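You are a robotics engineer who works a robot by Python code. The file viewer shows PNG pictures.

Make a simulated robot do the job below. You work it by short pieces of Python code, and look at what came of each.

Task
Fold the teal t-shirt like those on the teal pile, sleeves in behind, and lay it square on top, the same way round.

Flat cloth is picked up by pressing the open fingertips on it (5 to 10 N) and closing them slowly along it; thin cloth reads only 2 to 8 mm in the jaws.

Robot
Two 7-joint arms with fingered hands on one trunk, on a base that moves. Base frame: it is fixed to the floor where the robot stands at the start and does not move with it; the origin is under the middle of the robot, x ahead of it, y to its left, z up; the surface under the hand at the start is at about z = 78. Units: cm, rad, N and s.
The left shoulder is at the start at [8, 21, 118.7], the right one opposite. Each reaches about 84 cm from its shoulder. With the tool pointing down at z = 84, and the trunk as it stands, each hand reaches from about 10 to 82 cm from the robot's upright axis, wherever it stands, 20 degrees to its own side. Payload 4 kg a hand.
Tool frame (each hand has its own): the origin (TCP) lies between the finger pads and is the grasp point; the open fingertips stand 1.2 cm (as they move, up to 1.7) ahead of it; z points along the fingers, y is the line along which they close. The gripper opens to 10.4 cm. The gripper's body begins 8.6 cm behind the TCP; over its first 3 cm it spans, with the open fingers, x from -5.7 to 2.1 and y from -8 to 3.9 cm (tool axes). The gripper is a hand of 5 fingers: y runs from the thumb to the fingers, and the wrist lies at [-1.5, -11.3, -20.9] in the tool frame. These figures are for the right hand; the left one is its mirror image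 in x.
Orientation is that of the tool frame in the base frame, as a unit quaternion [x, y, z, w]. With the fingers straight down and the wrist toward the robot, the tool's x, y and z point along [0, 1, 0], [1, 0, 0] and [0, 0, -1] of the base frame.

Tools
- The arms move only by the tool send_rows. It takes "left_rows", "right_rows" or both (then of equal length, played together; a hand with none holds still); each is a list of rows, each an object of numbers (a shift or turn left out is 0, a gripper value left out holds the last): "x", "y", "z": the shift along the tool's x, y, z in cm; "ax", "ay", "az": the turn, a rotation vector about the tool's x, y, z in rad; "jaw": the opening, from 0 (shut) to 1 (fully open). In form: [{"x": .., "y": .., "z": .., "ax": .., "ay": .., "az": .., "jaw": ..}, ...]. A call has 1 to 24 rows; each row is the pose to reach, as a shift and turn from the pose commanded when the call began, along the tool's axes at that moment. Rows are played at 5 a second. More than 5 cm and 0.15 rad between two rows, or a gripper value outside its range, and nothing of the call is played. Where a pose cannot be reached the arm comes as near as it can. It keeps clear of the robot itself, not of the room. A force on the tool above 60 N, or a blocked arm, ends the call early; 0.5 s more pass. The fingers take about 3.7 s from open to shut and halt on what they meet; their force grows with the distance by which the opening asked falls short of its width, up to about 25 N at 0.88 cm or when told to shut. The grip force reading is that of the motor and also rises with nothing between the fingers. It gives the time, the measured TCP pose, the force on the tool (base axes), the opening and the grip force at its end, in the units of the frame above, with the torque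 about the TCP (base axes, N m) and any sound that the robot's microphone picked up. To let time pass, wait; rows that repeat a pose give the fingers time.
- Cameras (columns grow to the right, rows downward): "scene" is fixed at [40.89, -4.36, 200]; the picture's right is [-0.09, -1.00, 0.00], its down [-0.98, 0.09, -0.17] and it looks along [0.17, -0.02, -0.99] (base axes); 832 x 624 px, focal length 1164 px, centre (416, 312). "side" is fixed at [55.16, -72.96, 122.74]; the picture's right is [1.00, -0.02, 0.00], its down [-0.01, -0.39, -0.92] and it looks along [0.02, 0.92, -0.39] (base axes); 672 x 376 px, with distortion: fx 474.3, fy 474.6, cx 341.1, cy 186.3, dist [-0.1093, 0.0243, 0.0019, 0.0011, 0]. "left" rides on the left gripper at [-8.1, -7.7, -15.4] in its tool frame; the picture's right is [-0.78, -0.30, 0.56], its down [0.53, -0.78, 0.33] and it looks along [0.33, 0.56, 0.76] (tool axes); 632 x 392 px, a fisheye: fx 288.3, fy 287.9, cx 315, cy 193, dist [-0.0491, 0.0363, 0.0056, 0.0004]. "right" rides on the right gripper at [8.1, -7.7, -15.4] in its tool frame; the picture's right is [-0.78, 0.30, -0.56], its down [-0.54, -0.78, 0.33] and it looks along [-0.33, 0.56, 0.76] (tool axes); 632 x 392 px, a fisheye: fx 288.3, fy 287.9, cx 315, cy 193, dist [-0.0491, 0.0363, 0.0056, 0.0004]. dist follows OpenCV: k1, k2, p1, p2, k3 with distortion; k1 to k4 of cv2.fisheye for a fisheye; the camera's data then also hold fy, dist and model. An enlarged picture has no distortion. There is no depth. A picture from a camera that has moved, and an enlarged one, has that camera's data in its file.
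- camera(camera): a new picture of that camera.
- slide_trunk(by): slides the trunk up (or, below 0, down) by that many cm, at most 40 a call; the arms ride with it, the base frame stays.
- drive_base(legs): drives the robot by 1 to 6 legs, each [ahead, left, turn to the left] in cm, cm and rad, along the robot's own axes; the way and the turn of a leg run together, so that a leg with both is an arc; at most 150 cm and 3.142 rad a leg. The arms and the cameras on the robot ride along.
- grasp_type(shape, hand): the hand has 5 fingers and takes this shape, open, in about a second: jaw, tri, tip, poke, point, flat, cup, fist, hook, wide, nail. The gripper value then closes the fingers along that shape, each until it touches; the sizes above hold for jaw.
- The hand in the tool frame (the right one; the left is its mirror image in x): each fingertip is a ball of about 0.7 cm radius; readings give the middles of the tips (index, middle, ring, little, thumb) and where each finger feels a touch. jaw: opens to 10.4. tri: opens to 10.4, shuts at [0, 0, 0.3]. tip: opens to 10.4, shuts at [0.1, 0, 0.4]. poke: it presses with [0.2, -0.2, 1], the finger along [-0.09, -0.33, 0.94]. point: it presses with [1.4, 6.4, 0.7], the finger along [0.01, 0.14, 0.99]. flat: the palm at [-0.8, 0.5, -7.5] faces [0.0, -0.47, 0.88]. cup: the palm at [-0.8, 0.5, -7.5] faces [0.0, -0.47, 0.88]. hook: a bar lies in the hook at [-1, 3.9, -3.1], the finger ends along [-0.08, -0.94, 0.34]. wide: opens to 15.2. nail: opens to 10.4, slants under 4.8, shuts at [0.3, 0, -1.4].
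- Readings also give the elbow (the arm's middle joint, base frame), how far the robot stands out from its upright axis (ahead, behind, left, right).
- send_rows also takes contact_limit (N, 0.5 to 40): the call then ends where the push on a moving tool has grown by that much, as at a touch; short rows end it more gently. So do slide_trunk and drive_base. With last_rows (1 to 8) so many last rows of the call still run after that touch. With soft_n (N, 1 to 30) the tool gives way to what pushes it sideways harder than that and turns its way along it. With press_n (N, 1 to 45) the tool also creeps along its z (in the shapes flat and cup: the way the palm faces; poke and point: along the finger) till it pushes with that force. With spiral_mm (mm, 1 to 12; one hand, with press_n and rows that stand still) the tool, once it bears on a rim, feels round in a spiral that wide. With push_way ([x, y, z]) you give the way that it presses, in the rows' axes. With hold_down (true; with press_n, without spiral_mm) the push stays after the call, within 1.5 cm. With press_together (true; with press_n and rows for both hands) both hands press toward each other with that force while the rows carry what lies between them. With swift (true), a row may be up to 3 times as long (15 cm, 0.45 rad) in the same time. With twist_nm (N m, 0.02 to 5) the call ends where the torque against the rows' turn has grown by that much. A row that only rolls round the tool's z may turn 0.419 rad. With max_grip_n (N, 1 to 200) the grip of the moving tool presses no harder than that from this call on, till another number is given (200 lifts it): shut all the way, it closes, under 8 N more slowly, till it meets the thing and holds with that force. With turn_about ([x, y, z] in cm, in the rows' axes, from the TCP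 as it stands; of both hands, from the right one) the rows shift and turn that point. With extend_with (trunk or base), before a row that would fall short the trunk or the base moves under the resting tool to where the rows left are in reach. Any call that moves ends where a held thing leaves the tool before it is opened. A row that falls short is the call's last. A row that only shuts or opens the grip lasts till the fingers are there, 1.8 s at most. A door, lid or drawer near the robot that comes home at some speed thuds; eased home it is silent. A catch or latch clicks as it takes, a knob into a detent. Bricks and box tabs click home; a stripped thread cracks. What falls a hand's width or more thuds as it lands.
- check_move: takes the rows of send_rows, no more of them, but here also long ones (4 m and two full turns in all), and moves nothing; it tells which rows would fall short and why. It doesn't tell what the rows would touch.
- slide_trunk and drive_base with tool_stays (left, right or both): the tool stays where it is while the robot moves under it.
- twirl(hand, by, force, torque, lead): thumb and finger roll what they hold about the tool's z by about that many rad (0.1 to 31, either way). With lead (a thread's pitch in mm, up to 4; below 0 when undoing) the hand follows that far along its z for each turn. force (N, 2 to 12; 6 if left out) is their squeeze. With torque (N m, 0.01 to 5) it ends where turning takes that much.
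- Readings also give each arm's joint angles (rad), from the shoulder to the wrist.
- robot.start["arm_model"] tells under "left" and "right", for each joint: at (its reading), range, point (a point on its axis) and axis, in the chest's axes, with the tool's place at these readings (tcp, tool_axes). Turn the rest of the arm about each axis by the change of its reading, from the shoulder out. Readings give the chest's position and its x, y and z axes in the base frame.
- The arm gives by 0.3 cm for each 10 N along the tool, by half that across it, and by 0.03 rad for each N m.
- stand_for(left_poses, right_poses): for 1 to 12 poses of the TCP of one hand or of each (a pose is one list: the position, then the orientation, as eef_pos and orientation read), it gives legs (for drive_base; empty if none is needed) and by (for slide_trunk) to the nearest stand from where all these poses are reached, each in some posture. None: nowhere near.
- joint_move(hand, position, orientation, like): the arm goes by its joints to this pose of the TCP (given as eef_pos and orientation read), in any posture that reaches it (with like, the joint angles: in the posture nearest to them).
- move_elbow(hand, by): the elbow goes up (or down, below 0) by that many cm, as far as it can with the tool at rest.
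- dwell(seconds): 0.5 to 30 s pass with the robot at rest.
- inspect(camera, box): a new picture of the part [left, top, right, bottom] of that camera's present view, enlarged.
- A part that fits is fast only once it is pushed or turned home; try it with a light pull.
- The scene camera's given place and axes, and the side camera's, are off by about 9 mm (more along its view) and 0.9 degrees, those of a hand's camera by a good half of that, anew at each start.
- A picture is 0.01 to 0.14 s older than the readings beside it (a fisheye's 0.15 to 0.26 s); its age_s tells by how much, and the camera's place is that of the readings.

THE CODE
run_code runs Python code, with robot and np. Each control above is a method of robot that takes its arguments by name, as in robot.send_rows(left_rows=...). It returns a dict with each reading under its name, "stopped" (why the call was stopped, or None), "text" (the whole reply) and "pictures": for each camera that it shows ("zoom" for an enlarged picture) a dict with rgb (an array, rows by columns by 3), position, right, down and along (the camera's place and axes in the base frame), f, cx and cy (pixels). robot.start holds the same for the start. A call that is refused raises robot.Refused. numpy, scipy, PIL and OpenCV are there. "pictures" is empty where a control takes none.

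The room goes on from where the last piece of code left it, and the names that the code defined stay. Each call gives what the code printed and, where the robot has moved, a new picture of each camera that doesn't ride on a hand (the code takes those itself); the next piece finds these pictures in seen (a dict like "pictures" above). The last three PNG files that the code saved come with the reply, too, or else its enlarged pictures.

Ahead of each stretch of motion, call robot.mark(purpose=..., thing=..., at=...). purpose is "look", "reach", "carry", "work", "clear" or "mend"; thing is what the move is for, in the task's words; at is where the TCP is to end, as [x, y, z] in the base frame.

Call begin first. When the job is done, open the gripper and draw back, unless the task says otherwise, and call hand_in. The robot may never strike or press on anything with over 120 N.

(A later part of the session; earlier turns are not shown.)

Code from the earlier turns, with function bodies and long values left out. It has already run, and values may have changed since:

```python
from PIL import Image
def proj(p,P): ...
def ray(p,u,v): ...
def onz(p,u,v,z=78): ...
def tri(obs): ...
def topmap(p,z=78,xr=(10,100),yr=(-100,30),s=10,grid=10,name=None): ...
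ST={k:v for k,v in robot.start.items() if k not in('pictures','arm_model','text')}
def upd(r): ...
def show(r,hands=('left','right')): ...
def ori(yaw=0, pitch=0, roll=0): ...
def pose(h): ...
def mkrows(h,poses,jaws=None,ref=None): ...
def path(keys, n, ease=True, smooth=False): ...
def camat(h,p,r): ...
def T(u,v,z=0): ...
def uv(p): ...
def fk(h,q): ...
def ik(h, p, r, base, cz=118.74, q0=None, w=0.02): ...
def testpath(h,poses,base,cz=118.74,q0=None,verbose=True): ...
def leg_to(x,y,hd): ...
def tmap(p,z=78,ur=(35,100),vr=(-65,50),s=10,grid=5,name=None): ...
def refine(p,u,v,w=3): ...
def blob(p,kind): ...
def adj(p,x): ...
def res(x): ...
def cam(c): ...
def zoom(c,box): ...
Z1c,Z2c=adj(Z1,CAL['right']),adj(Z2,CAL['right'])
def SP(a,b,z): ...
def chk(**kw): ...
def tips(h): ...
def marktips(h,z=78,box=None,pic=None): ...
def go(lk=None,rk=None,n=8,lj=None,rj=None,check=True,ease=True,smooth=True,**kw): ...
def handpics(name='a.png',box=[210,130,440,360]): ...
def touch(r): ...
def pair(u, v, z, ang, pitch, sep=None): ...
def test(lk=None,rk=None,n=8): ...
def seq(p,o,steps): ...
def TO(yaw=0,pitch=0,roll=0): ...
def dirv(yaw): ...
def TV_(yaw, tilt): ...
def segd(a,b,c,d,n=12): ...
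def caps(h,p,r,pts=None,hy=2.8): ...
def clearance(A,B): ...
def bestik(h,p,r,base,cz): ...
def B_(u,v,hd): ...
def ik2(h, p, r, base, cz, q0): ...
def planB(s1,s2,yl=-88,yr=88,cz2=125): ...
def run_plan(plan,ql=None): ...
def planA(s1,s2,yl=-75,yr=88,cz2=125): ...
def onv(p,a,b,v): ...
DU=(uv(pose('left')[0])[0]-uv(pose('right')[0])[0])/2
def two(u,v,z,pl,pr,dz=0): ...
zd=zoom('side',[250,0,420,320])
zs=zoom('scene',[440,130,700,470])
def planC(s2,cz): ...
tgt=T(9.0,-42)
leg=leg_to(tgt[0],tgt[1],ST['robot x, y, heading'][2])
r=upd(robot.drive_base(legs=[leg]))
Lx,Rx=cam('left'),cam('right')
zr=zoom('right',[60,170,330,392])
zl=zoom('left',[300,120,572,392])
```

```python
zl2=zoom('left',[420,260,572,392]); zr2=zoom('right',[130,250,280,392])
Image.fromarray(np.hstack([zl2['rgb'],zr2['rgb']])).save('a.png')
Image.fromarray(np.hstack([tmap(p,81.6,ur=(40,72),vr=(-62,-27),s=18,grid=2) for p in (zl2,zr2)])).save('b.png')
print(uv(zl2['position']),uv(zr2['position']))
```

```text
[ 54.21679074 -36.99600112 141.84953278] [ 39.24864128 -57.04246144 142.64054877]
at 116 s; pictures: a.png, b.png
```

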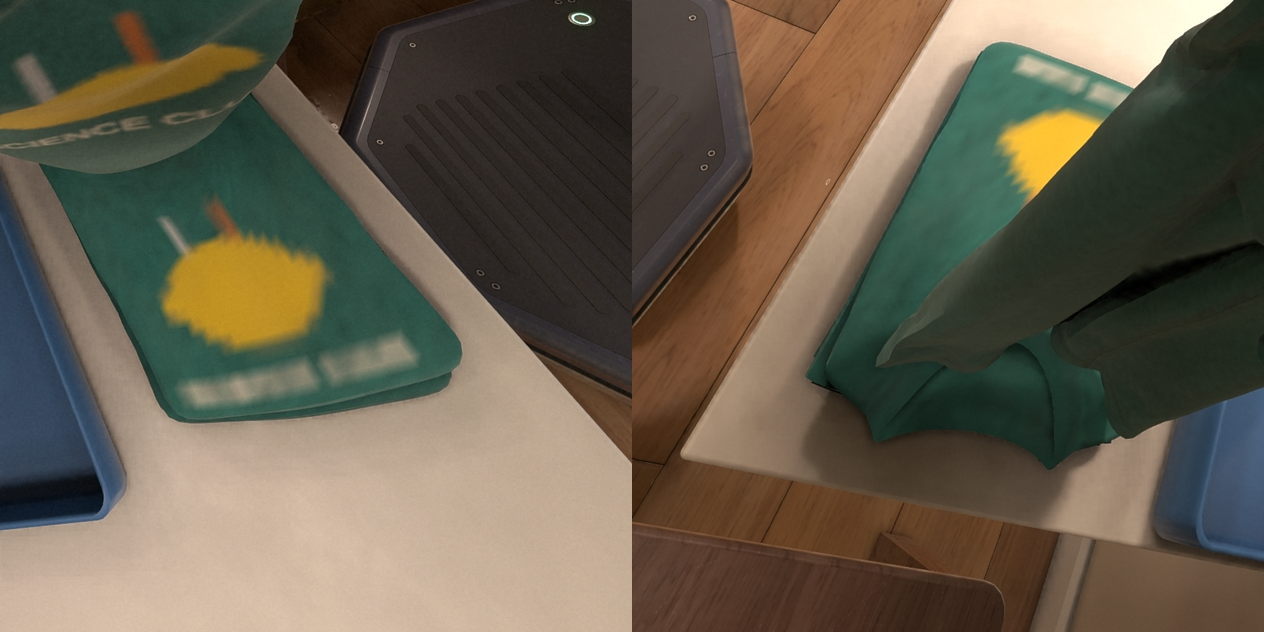

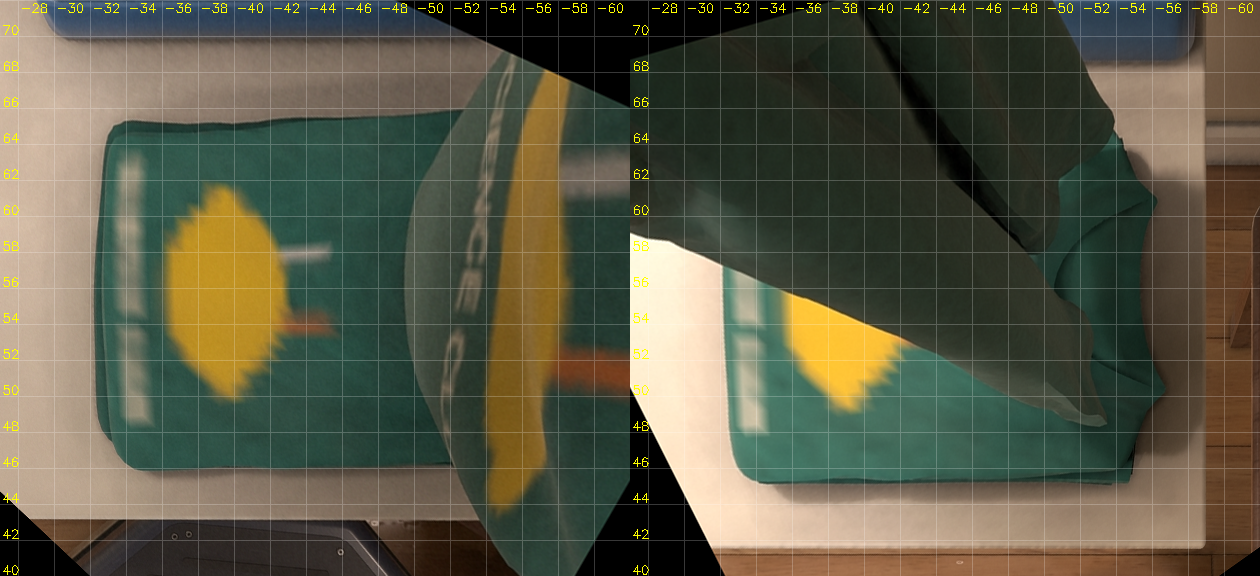

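```python
robot.mark(purpose='work',thing='teal t-shirt: lay its lower half on the teal pile',at=T(55+DU,-41,115.5).tolist())
ks=[two(54.9,-50.3,128,12,10),two(54.6,-52,126.8,12,10)]
r=go([k[0] for k in ks],[k[1] for k in ks],n=7)
zr2=zoom('right',[130,250,280,392]); Image.fromarray(zr2['rgb']).save('a.png')
ks=[two(54.6,-51,124.6,12,10),two(54.7,-46.5,120.2,10,10),two(55,-41.5,115.3,8,10)]
r=go([k[0] for k in ks],[k[1] for k in ks],n=13)
zl2=zoom('left',[340,160,572,392]); zr2=zoom('right',[90,200,290,392])
Image.fromarray(np.hstack([zl2['rgb'],zr2['rgb']])).save('b.png')
Image.fromarray(np.hstack([tmap(p,82.6,ur=(40,72),vr=(-62,-27),s=18,grid=2) for p in (zl2,zr2)])).save('c.png')
```

```text
t 118.6 stopped None base [-6.02, -42.84, -0.438] chest z 128.62
  left [40.14, -69.94, 126.8] F [0.3, 1.7, -2.3] w 0.9 grip 14.9 elbow [40.0, -31.3, 128.3]
  right [26.96, -64.96, 126.81] F [1.6, 1.8, -1.5] w 0.66 grip 14.8 elbow [1.1, -93.9, 130.6]
t 122.0 stopped None base [-6.02, -42.84, -0.438] chest z 128.89
  left [44.16, -60.31, 115.35] F [1.0, 1.5, -1.1] w 0.9 grip 15.1 elbow [38.8, -22.7, 120.7]
  right [30.95, -55.21, 115.31] F [-0.1, -0.4, -0.4] w 0.66 grip 15.2 elbow [7.3, -91.2, 126.7]
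at 122 s; pictures: scene, side, a.png, b.png, c.png
```

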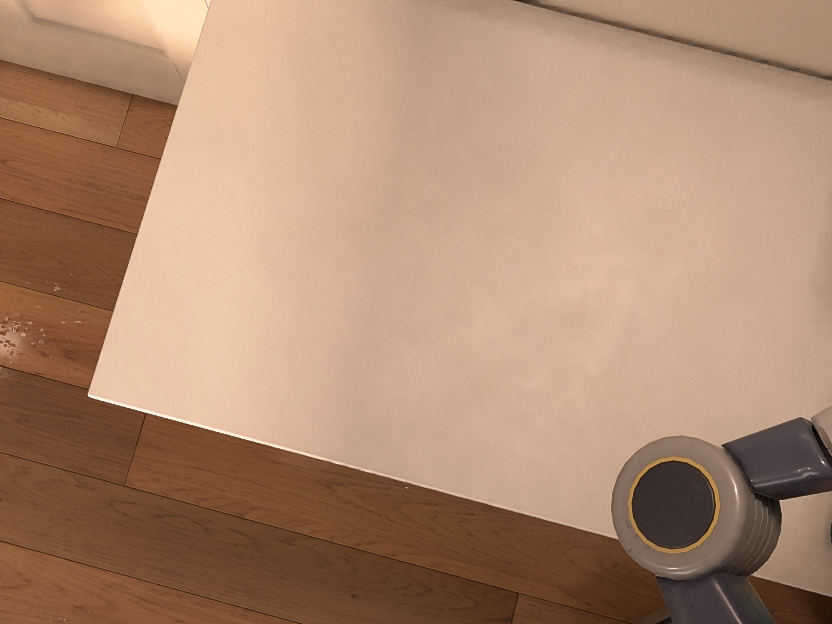

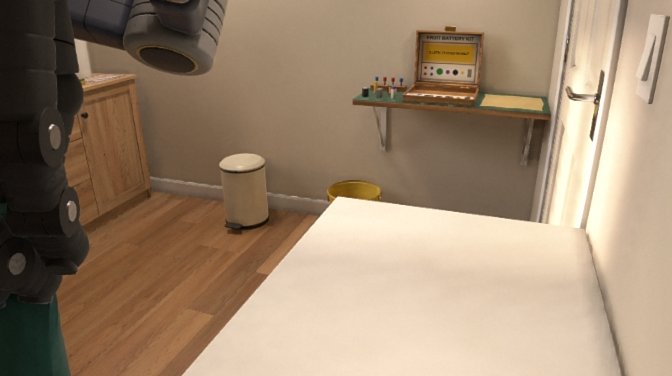

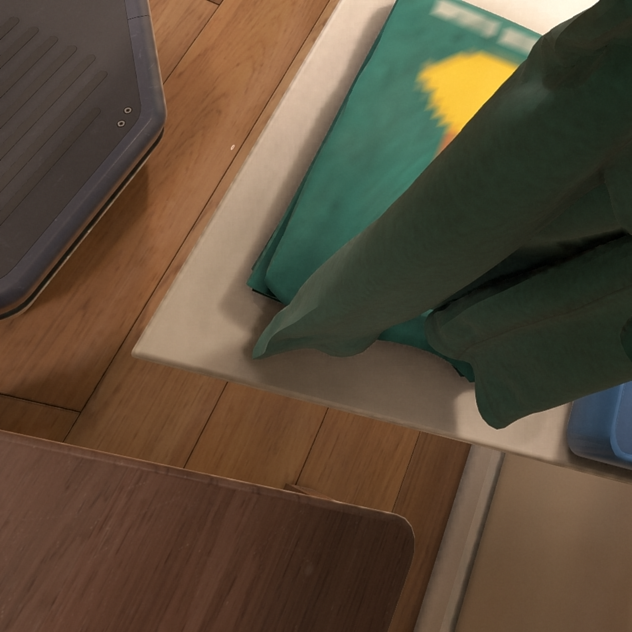

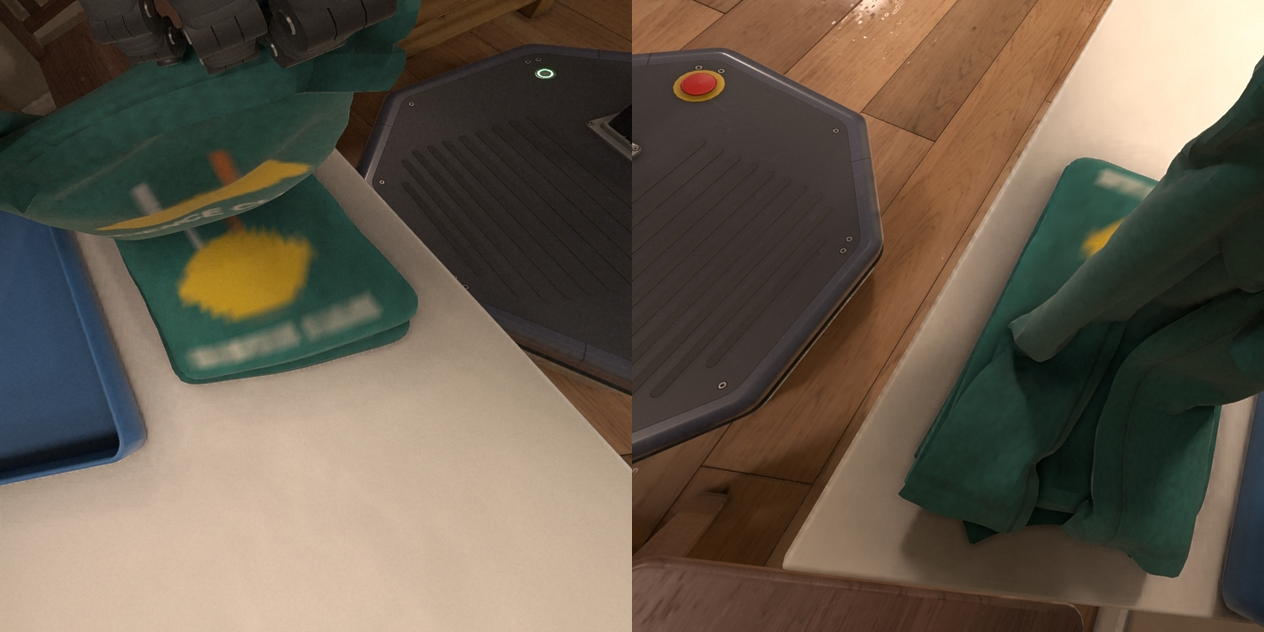

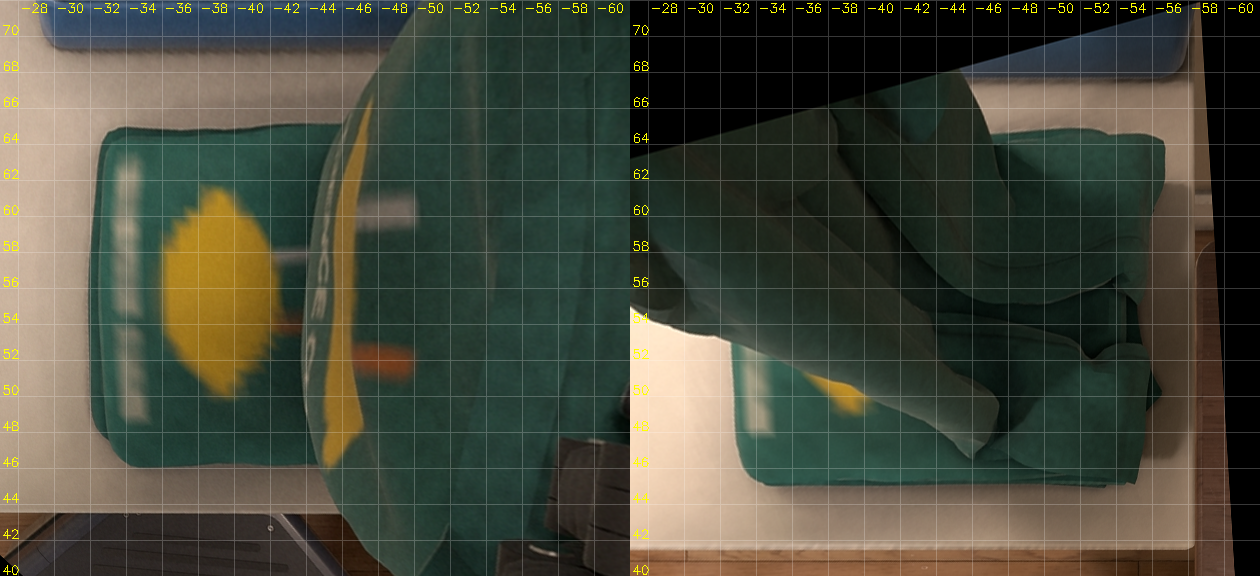

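```python
ks=[two(55.2,-35,110.8,4,10),two(55.4,-28.5,105.5,0,12)]
robot.mark(purpose='work',thing='teal t-shirt: lay its lower half on the teal pile',at=ks[-1][0][0].tolist())
r=go([k[0] for k in ks],[k[1] for k in ks],n=13)
zl2=zoom('left',[300,120,572,392]); zr2=zoom('right',[70,170,330,392])
Image.fromarray(np.hstack([zl2['rgb'],zr2['rgb']])).save('b.png')
Image.fromarray(np.hstack([tmap(p,82.8,ur=(40,72),vr=(-62,-27),s=18,grid=2) for p in (zl2,zr2)])).save('c.png')
```

```text
t 126.2 stopped None base [-6.02, -42.84, -0.438] chest z 128.5
  left [48.83, -48.29, 105.56] F [1.5, -0.8, 0.0] w 0.88 grip 15.0 elbow [35.5, -15.8, 116.9]
  right [35.8, -43.18, 105.52] F [1.4, 0.6, -0.5] w 0.66 grip 15.8 elbow [15.4, -83.8, 123.1]
at 126 s; pictures: scene, side, b.png, c.png
```

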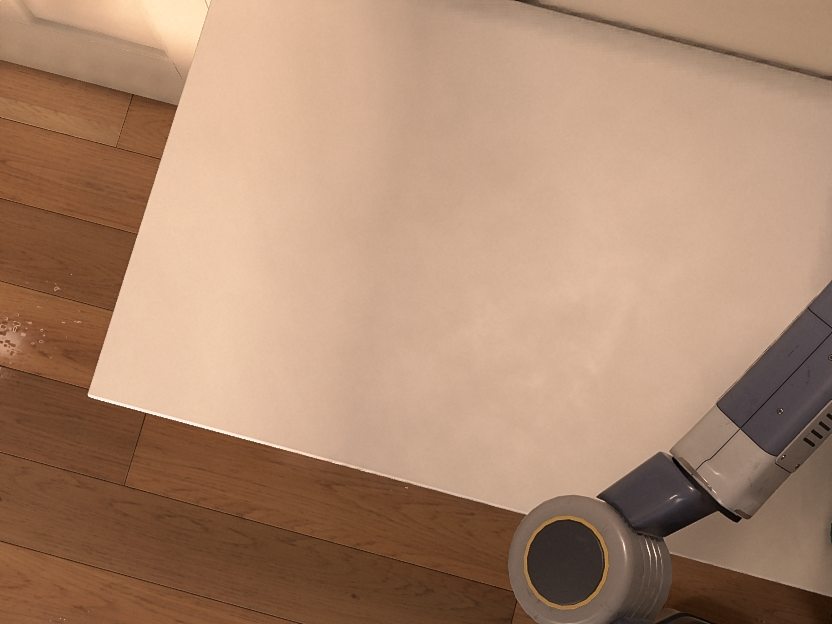

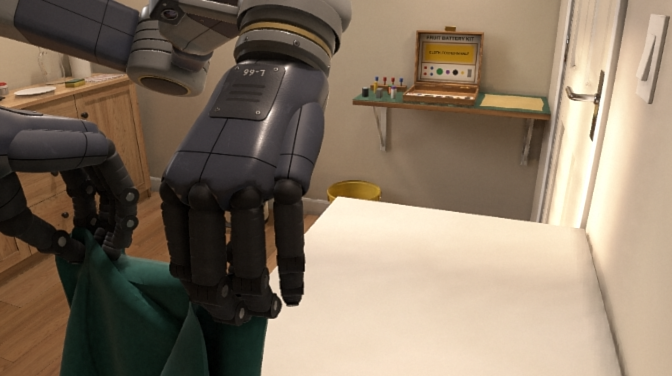

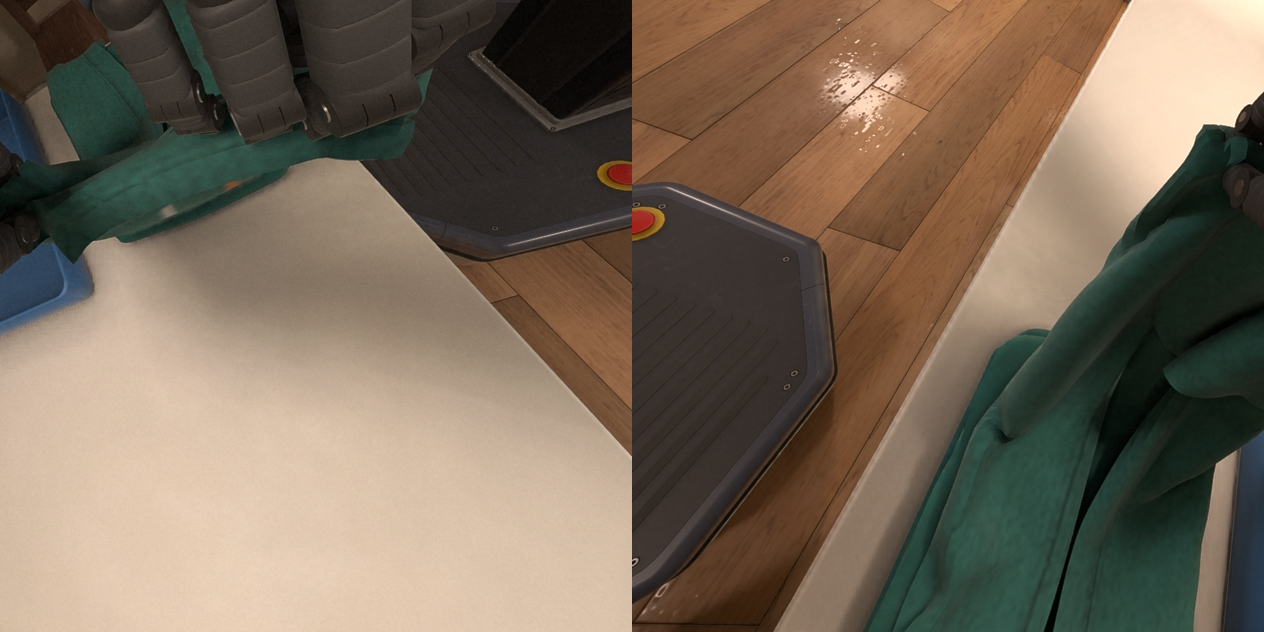

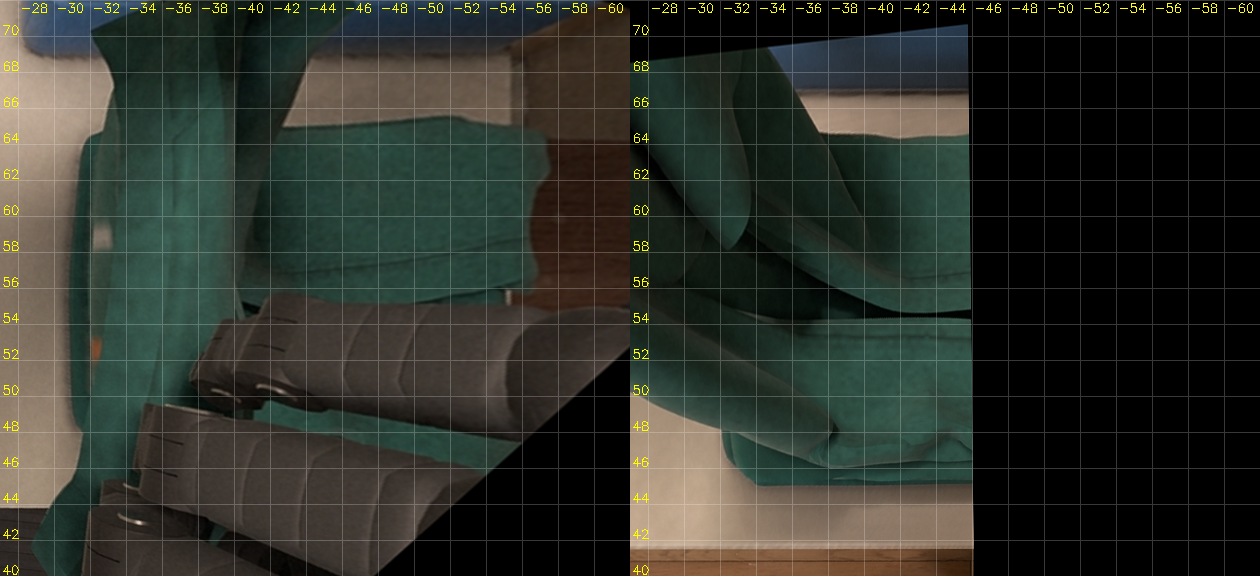

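```python
ks=[two(55.5,-27,101.6,0,12)]
r=go([k[0] for k in ks],[k[1] for k in ks],n=5)
zl2=zoom('left',[280,60,572,352]); zr2=zoom('right',[150,200,440,392])
Image.fromarray(np.hstack([zl2['rgb'],zr2['rgb']])).save('b.png')
Image.fromarray(np.hstack([tmap(p,83,ur=(40,72),vr=(-58,-23),s=18,grid=2) for p in (zl2,zr2)])).save('c.png')
```

```text
t 127.8 stopped None base [-6.02, -42.84, -0.438] chest z 128.54
  left [49.51, -46.86, 101.6] F [-0.5, 1.1, 0.1] w 0.88 grip 15.0 elbow [34.3, -15.0, 115.2]
  right [36.41, -41.85, 101.58] F [1.1, 1.0, 0.5] w 0.66 grip 15.0 elbow [15.9, -82.4, 121.1]
at 128 s; pictures: scene, side, b.png, c.png
```

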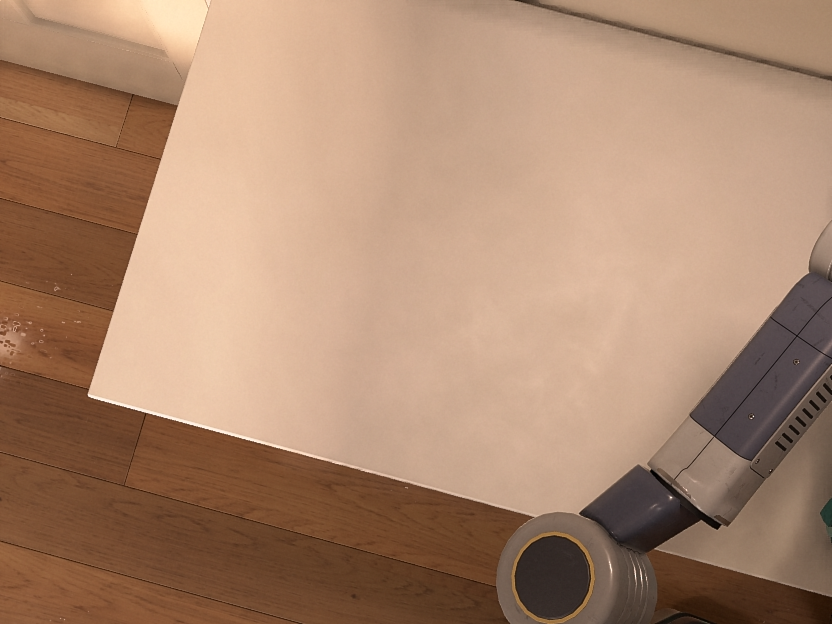

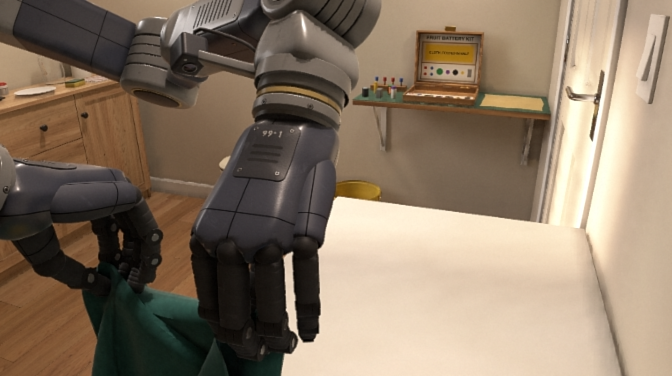

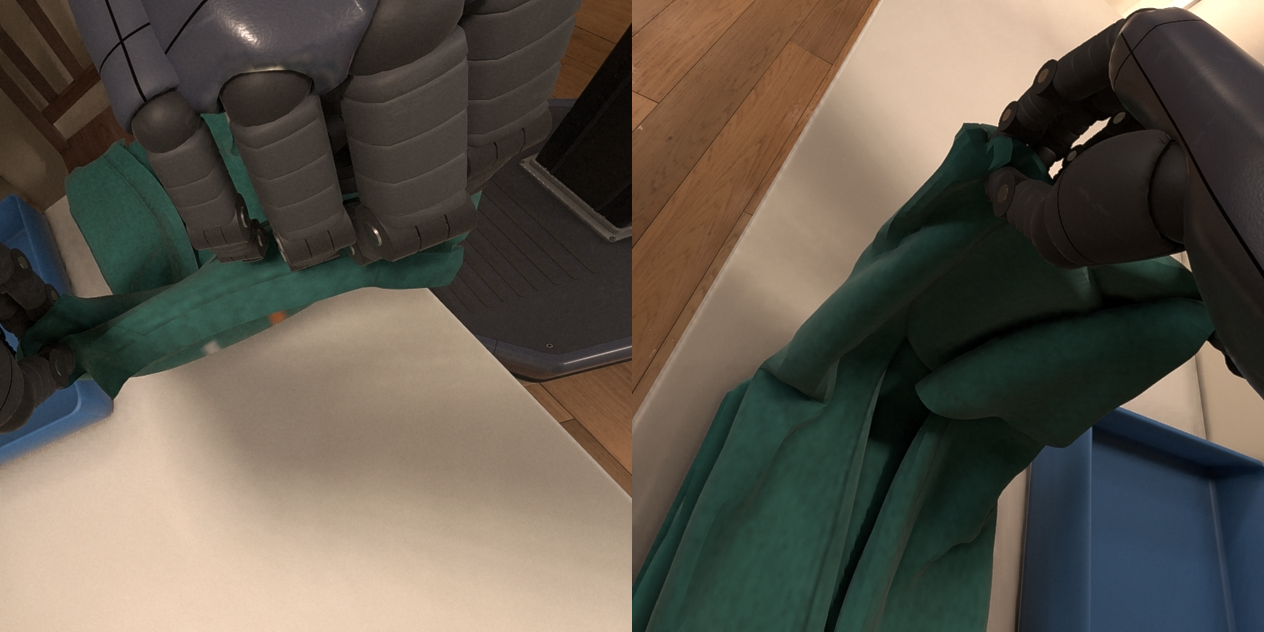

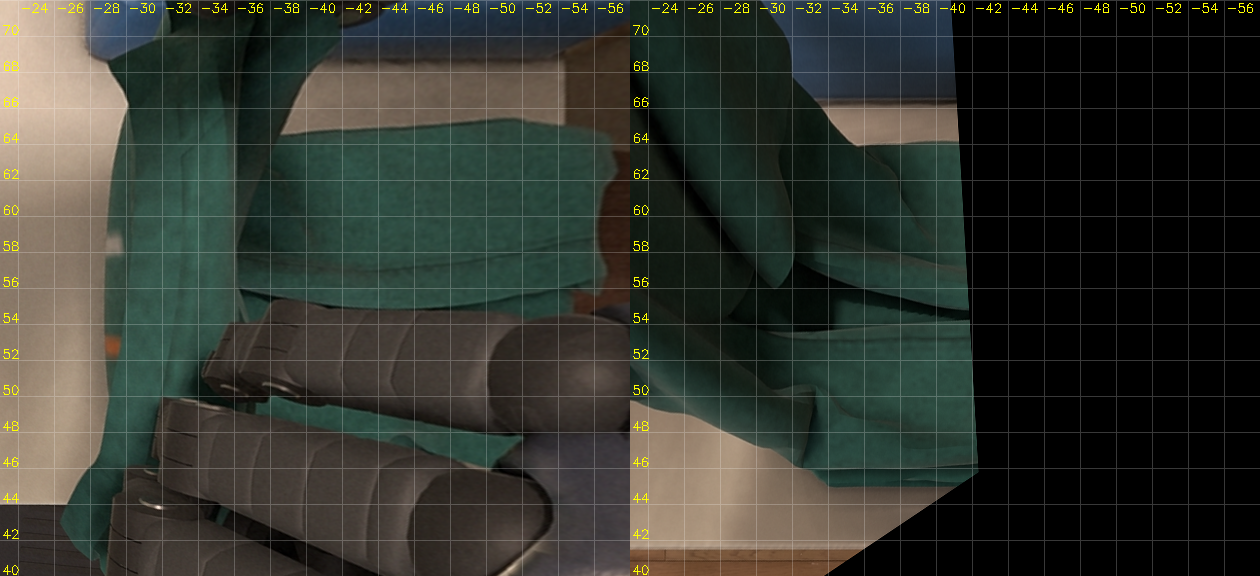

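```python
ks=[two(55.6,-33,102.6,-4,15),two(55.8,-40,100.8,-10,19),two(56,-45.5,96.3,-15,23),two(56.1,-48.6,91.5,-18,25)]
robot.mark(purpose='work',thing='teal t-shirt: fold the upper half over onto the pile',at=two(56.1,-51.5,86.5,-18,25)[0][0].tolist())
r=go([k[0] for k in ks],[k[1] for k in ks],n=20)
Lx,Rx=cam('left'),cam('right'); Image.fromarray(np.vstack([Lx['rgb'],Rx['rgb']])).save('a.png')
zl2=zoom('left',[300,100,600,392]); zr2=zoom('right',[110,110,400,392])
Image.fromarray(np.hstack([zl2['rgb'],zr2['rgb']])).save('b.png')
Image.fromarray(np.hstack([tmap(p,83.5,ur=(40,72),vr=(-60,-25),s=18,grid=2) for p in (Lx,Rx)])).save('c.png')
```

```text
t 133.4 stopped None base [-6.02, -42.84, -0.438] chest z 128.52
  left [42.65, -67.41, 91.42] F [1.4, 1.0, 0.6] w 0.86 grip 14.8 elbow [36.8, -34.8, 116.8]
  right [29.38, -62.34, 91.57] F [1.0, 0.5, 0.4] w 0.66 grip 15.0 elbow [-5.5, -88.2, 109.3]
at 133 s; pictures: scene, side, a.png, b.png, c.png
```

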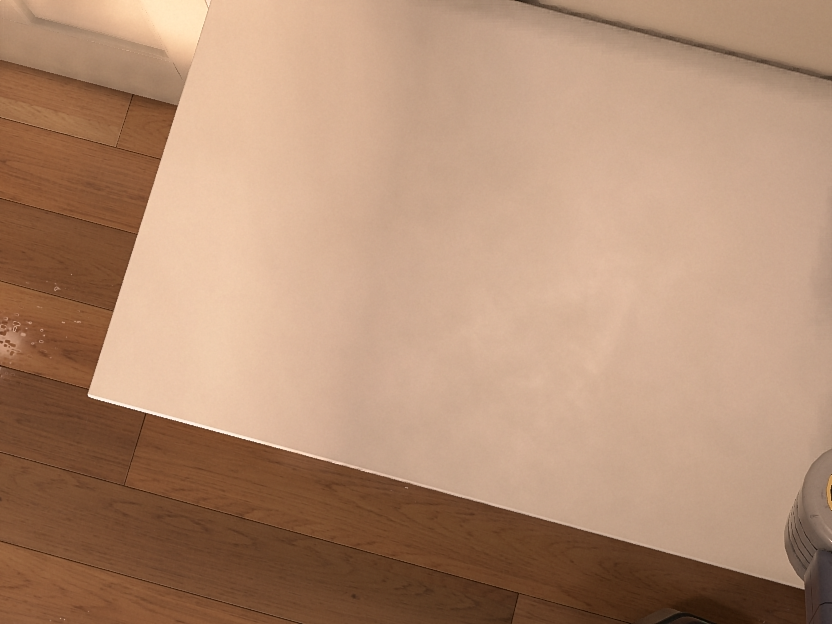

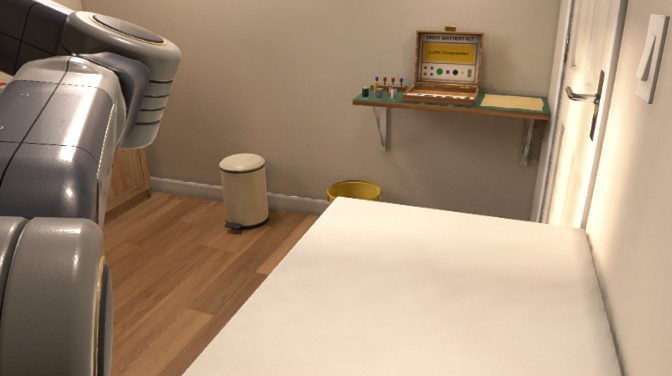

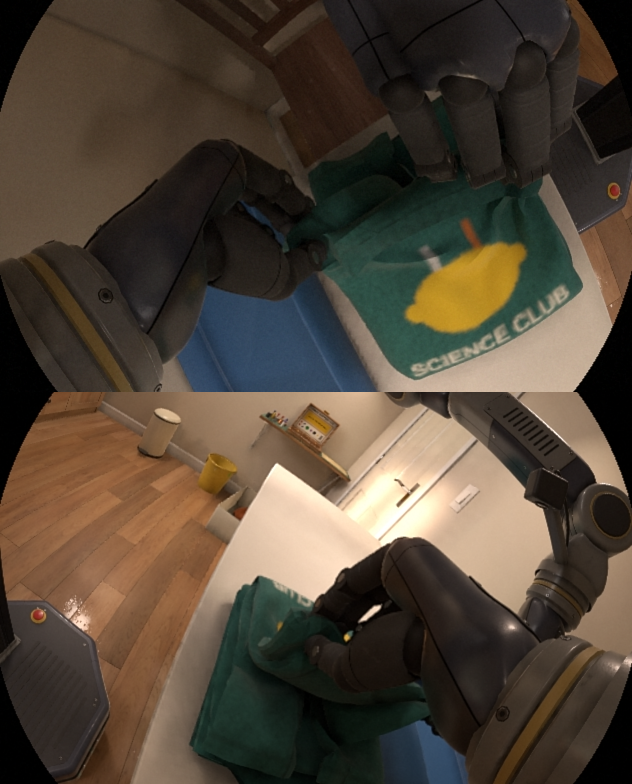

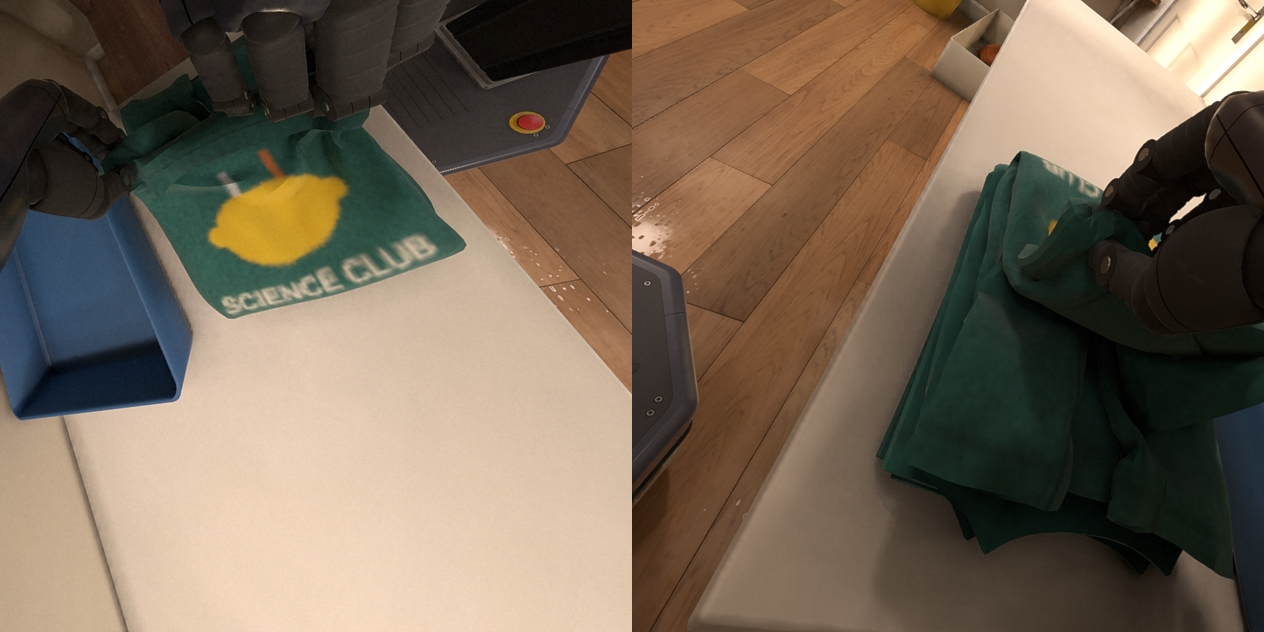

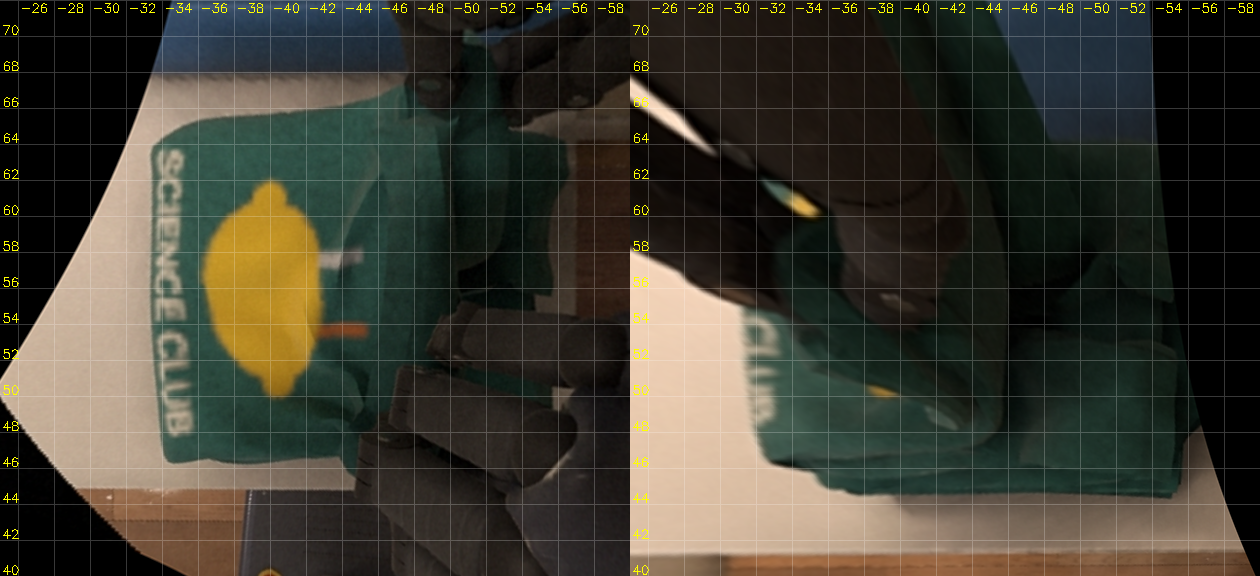

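```python
zl3=zoom('left',[400,200,600,392]); zr3=zoom('right',[215,160,335,280])
Image.fromarray(np.hstack([zl3['rgb'],zr3['rgb']])).save('a.png')
print(uv(zl3['position']),uv(zr3['position']))
for n,o in {'fold near corner':[(zl2,466,245),(zr2,387,152)],'B':[(zl2,432,243),(zr2,412,160)]}.items():
    X,e=tri(o); print(n,uv(X).round(1),e)
```

```text
[ 54.94285752 -46.54435895 108.26261736] [ 39.95439562 -61.65265685 102.79771522]
fold near corner [ 46.3 -34.4  84.2] [0.34, 0.34]
B [ 48.  -35.5  85.4] [0.42, 0.42]
at 133 s; pictures: a.png
```

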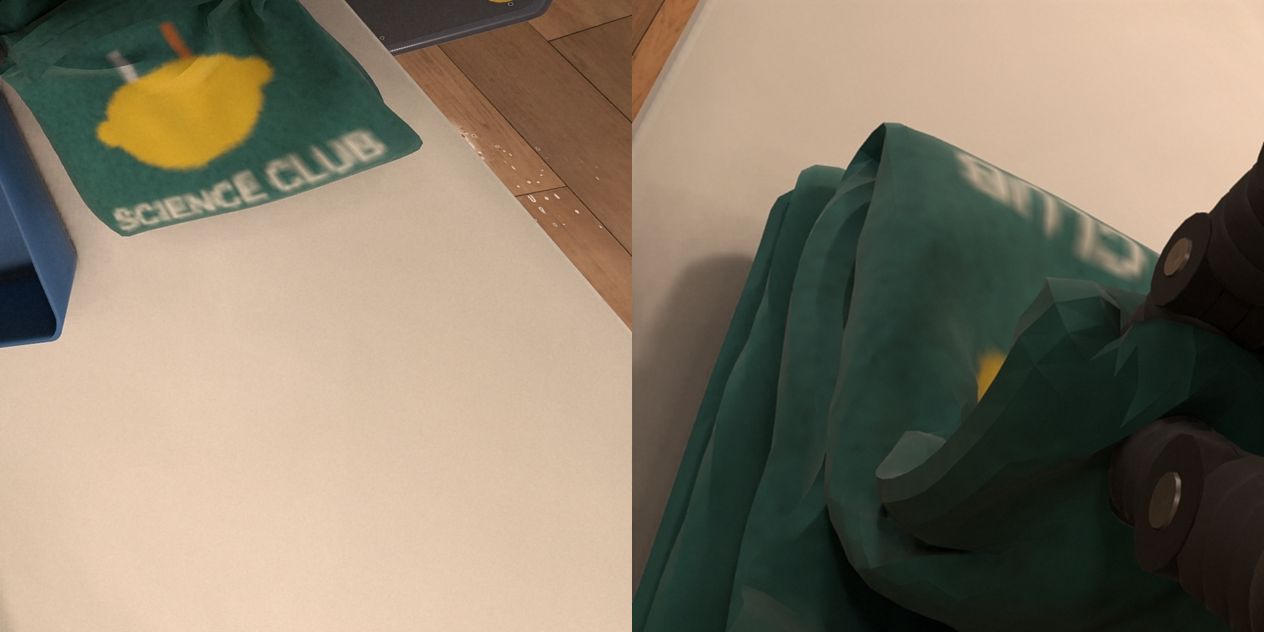

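```python
print('pile corner',[uv(onz(zr3,a,b,z)).round(1) for a,b,z in[(176,167,81.5),(205,168,81.5),(148,197,79.3)]])
print('my corner',[uv(onz(zr3,252,123,z)).round(1) for z in(84,84.5,85,85.5)],[uv(onz(zl3,422,145,z)).round(1) for z in(84,84.5,85,85.5)])
X,e=tri([(zl3,380,146),(zr3,335,165)]); print('B end',uv(X).round(1),e)
X,e=tri([(zl3,271,75),(zr3,362,355)]); print('lemon tip',uv(X).round(1),e)
print('hem',[uv(onz(zr2,a,b,83.0)).round(1) for a,b in[(255,467),(430,510),(598,577)]],'pile tips',[uv(onz(zr2,a,b,81.5)).round(1) for a,b in[(353,553),(538,573),(250,470)]])
Image.fromarray(np.hstack([tmap(zl3,z,ur=(42,70),vr=(-54,-28),s=22,grid=2) for z in (84.6,85.4)])).save('a.png')
```

```text
pile corner [array([ 45.5, -33.1,  81.5]), array([ 46.3, -32.6,  81.5]), array([ 45.7, -31.9,  79.3])]
my corner [array([ 46.3, -33.4,  84. ]), array([ 46.1, -34.2,  84.5]), array([ 45.9, -34.9,  85. ]), array([ 45.8, -35.7,  85.5])] [array([ 46.6, -34.5,  84. ]), array([ 46.8, -34.7,  84.5]), array([ 46.9, -35. ,  85. ]), array([ 47.1, -35.2,  85.5])]
B end [ 48.2 -35.3  85.2] [0.26, 0.26]
lemon tip [ 50.1 -39.9  84.4] [0.33, 0.33]
hem [array([ 45. , -55.1,  83. ]), array([ 53.1, -55.1,  83. ]), array([ 63.9, -56.1,  83. ])] pile tips [array([ 50.4, -56.6,  81.5]), array([ 61. , -56. ,  81.5]), array([ 45.3, -54.8,  81.5])]
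at 133 s; pictures: a.png
```

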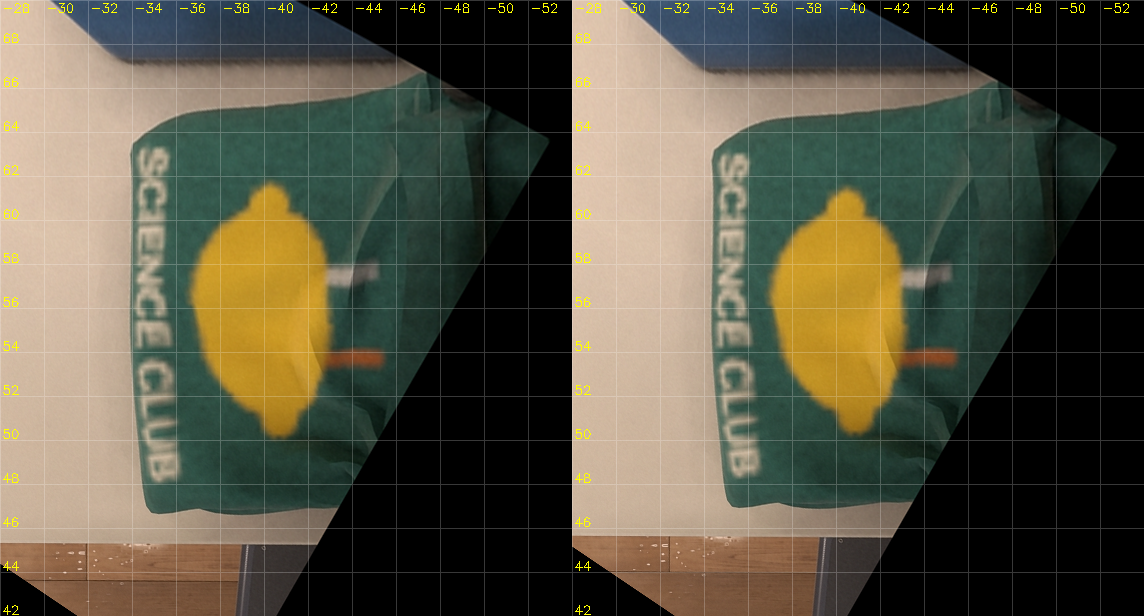

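```python
ks=[two(56.1,-51,88.5,-18,24),two(56.1,-52.4,86.0,-18,22)]
r=go([k[0] for k in ks],[k[1] for k in ks],n=7)
Lx,Rx=cam('left'),cam('right')
zl2=zoom('left',[280,120,600,392]); zr2=zoom('right',[170,130,430,392])
Image.fromarray(np.hstack([zl2['rgb'],zr2['rgb']])).save('b.png')
Image.fromarray(np.hstack([tmap(p,84.6,ur=(40,72),vr=(-62,-27),s=18,grid=2) for p in (Lx,Rx)])).save('c.png')
```

```text
t 135.3 stopped None base [-6.02, -42.84, -0.438] chest z 128.57
  left [41.39, -70.92, 85.96] F [0.7, 0.5, -0.7] w 0.86 grip 15.3 elbow [34.3, -39.2, 115.2]
  right [28.14, -65.95, 86.03] F [0.8, 2.7, 1.1] w 0.66 grip 15.4 elbow [-6.5, -87.3, 108.2]
at 135 s; pictures: scene, side, b.png, c.png
```

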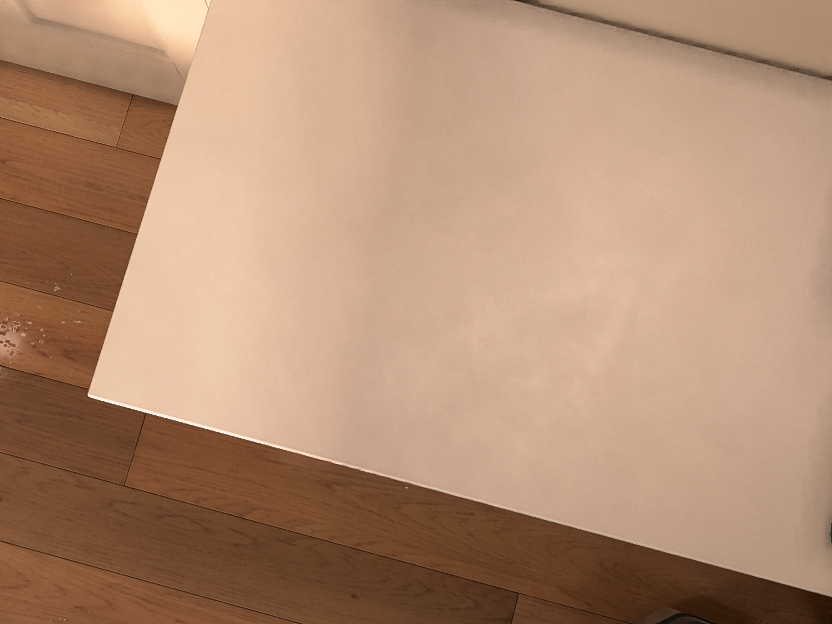

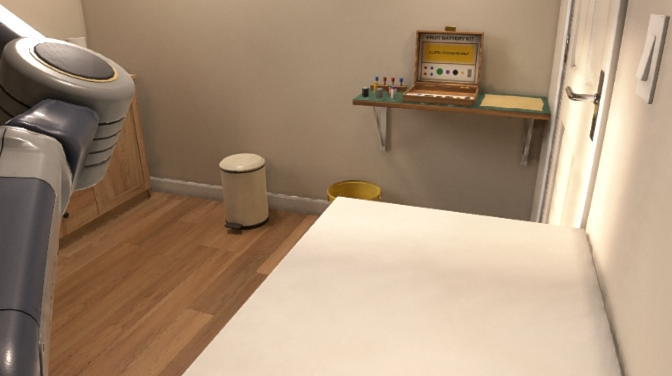

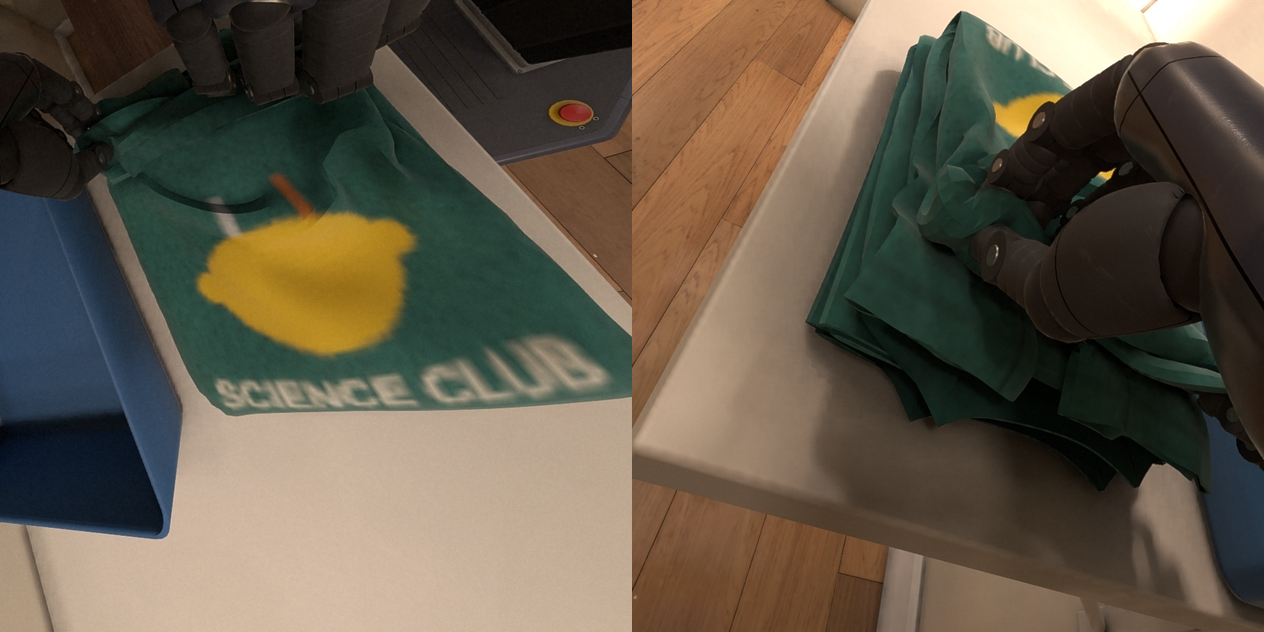

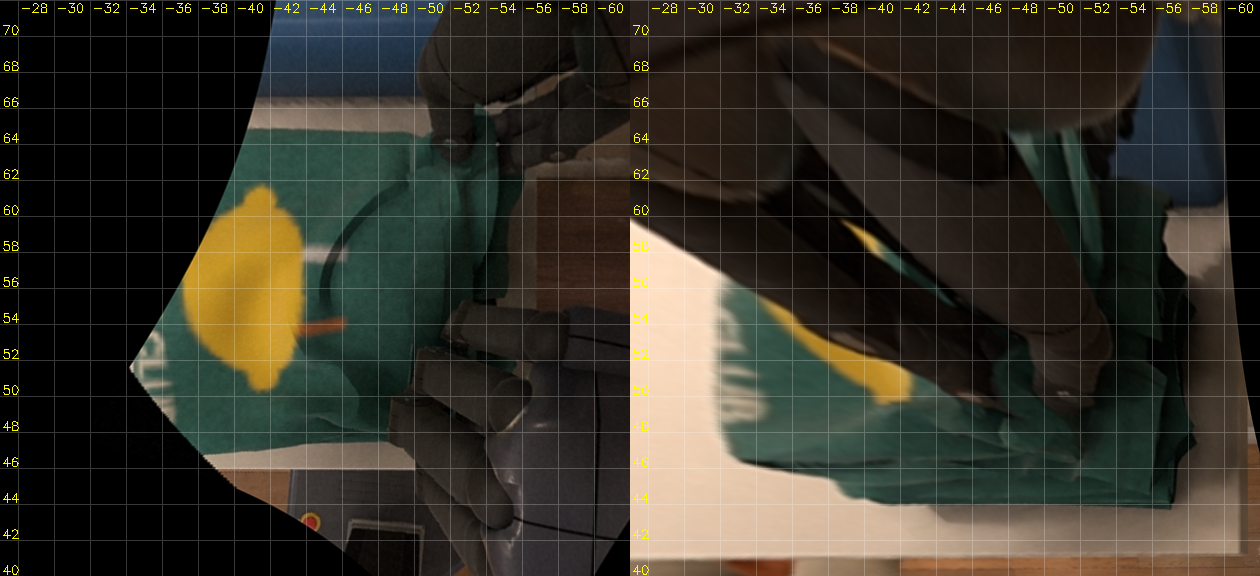

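```python
def br(im,g=0.6): return (255*(im/255.)**g).astype(np.uint8)
zl3=zoom('left',[310,130,540,360]); zr3=zoom('right',[230,170,400,340])
Image.fromarray(np.hstack([br(zl3['rgb']),br(zr3['rgb'])])).save('a.png')
Image.fromarray(br(np.vstack([Lx['rgb'],Rx['rgb']]))).save('b.png')
```

```text
at 135 s; pictures: a.png, b.png
```

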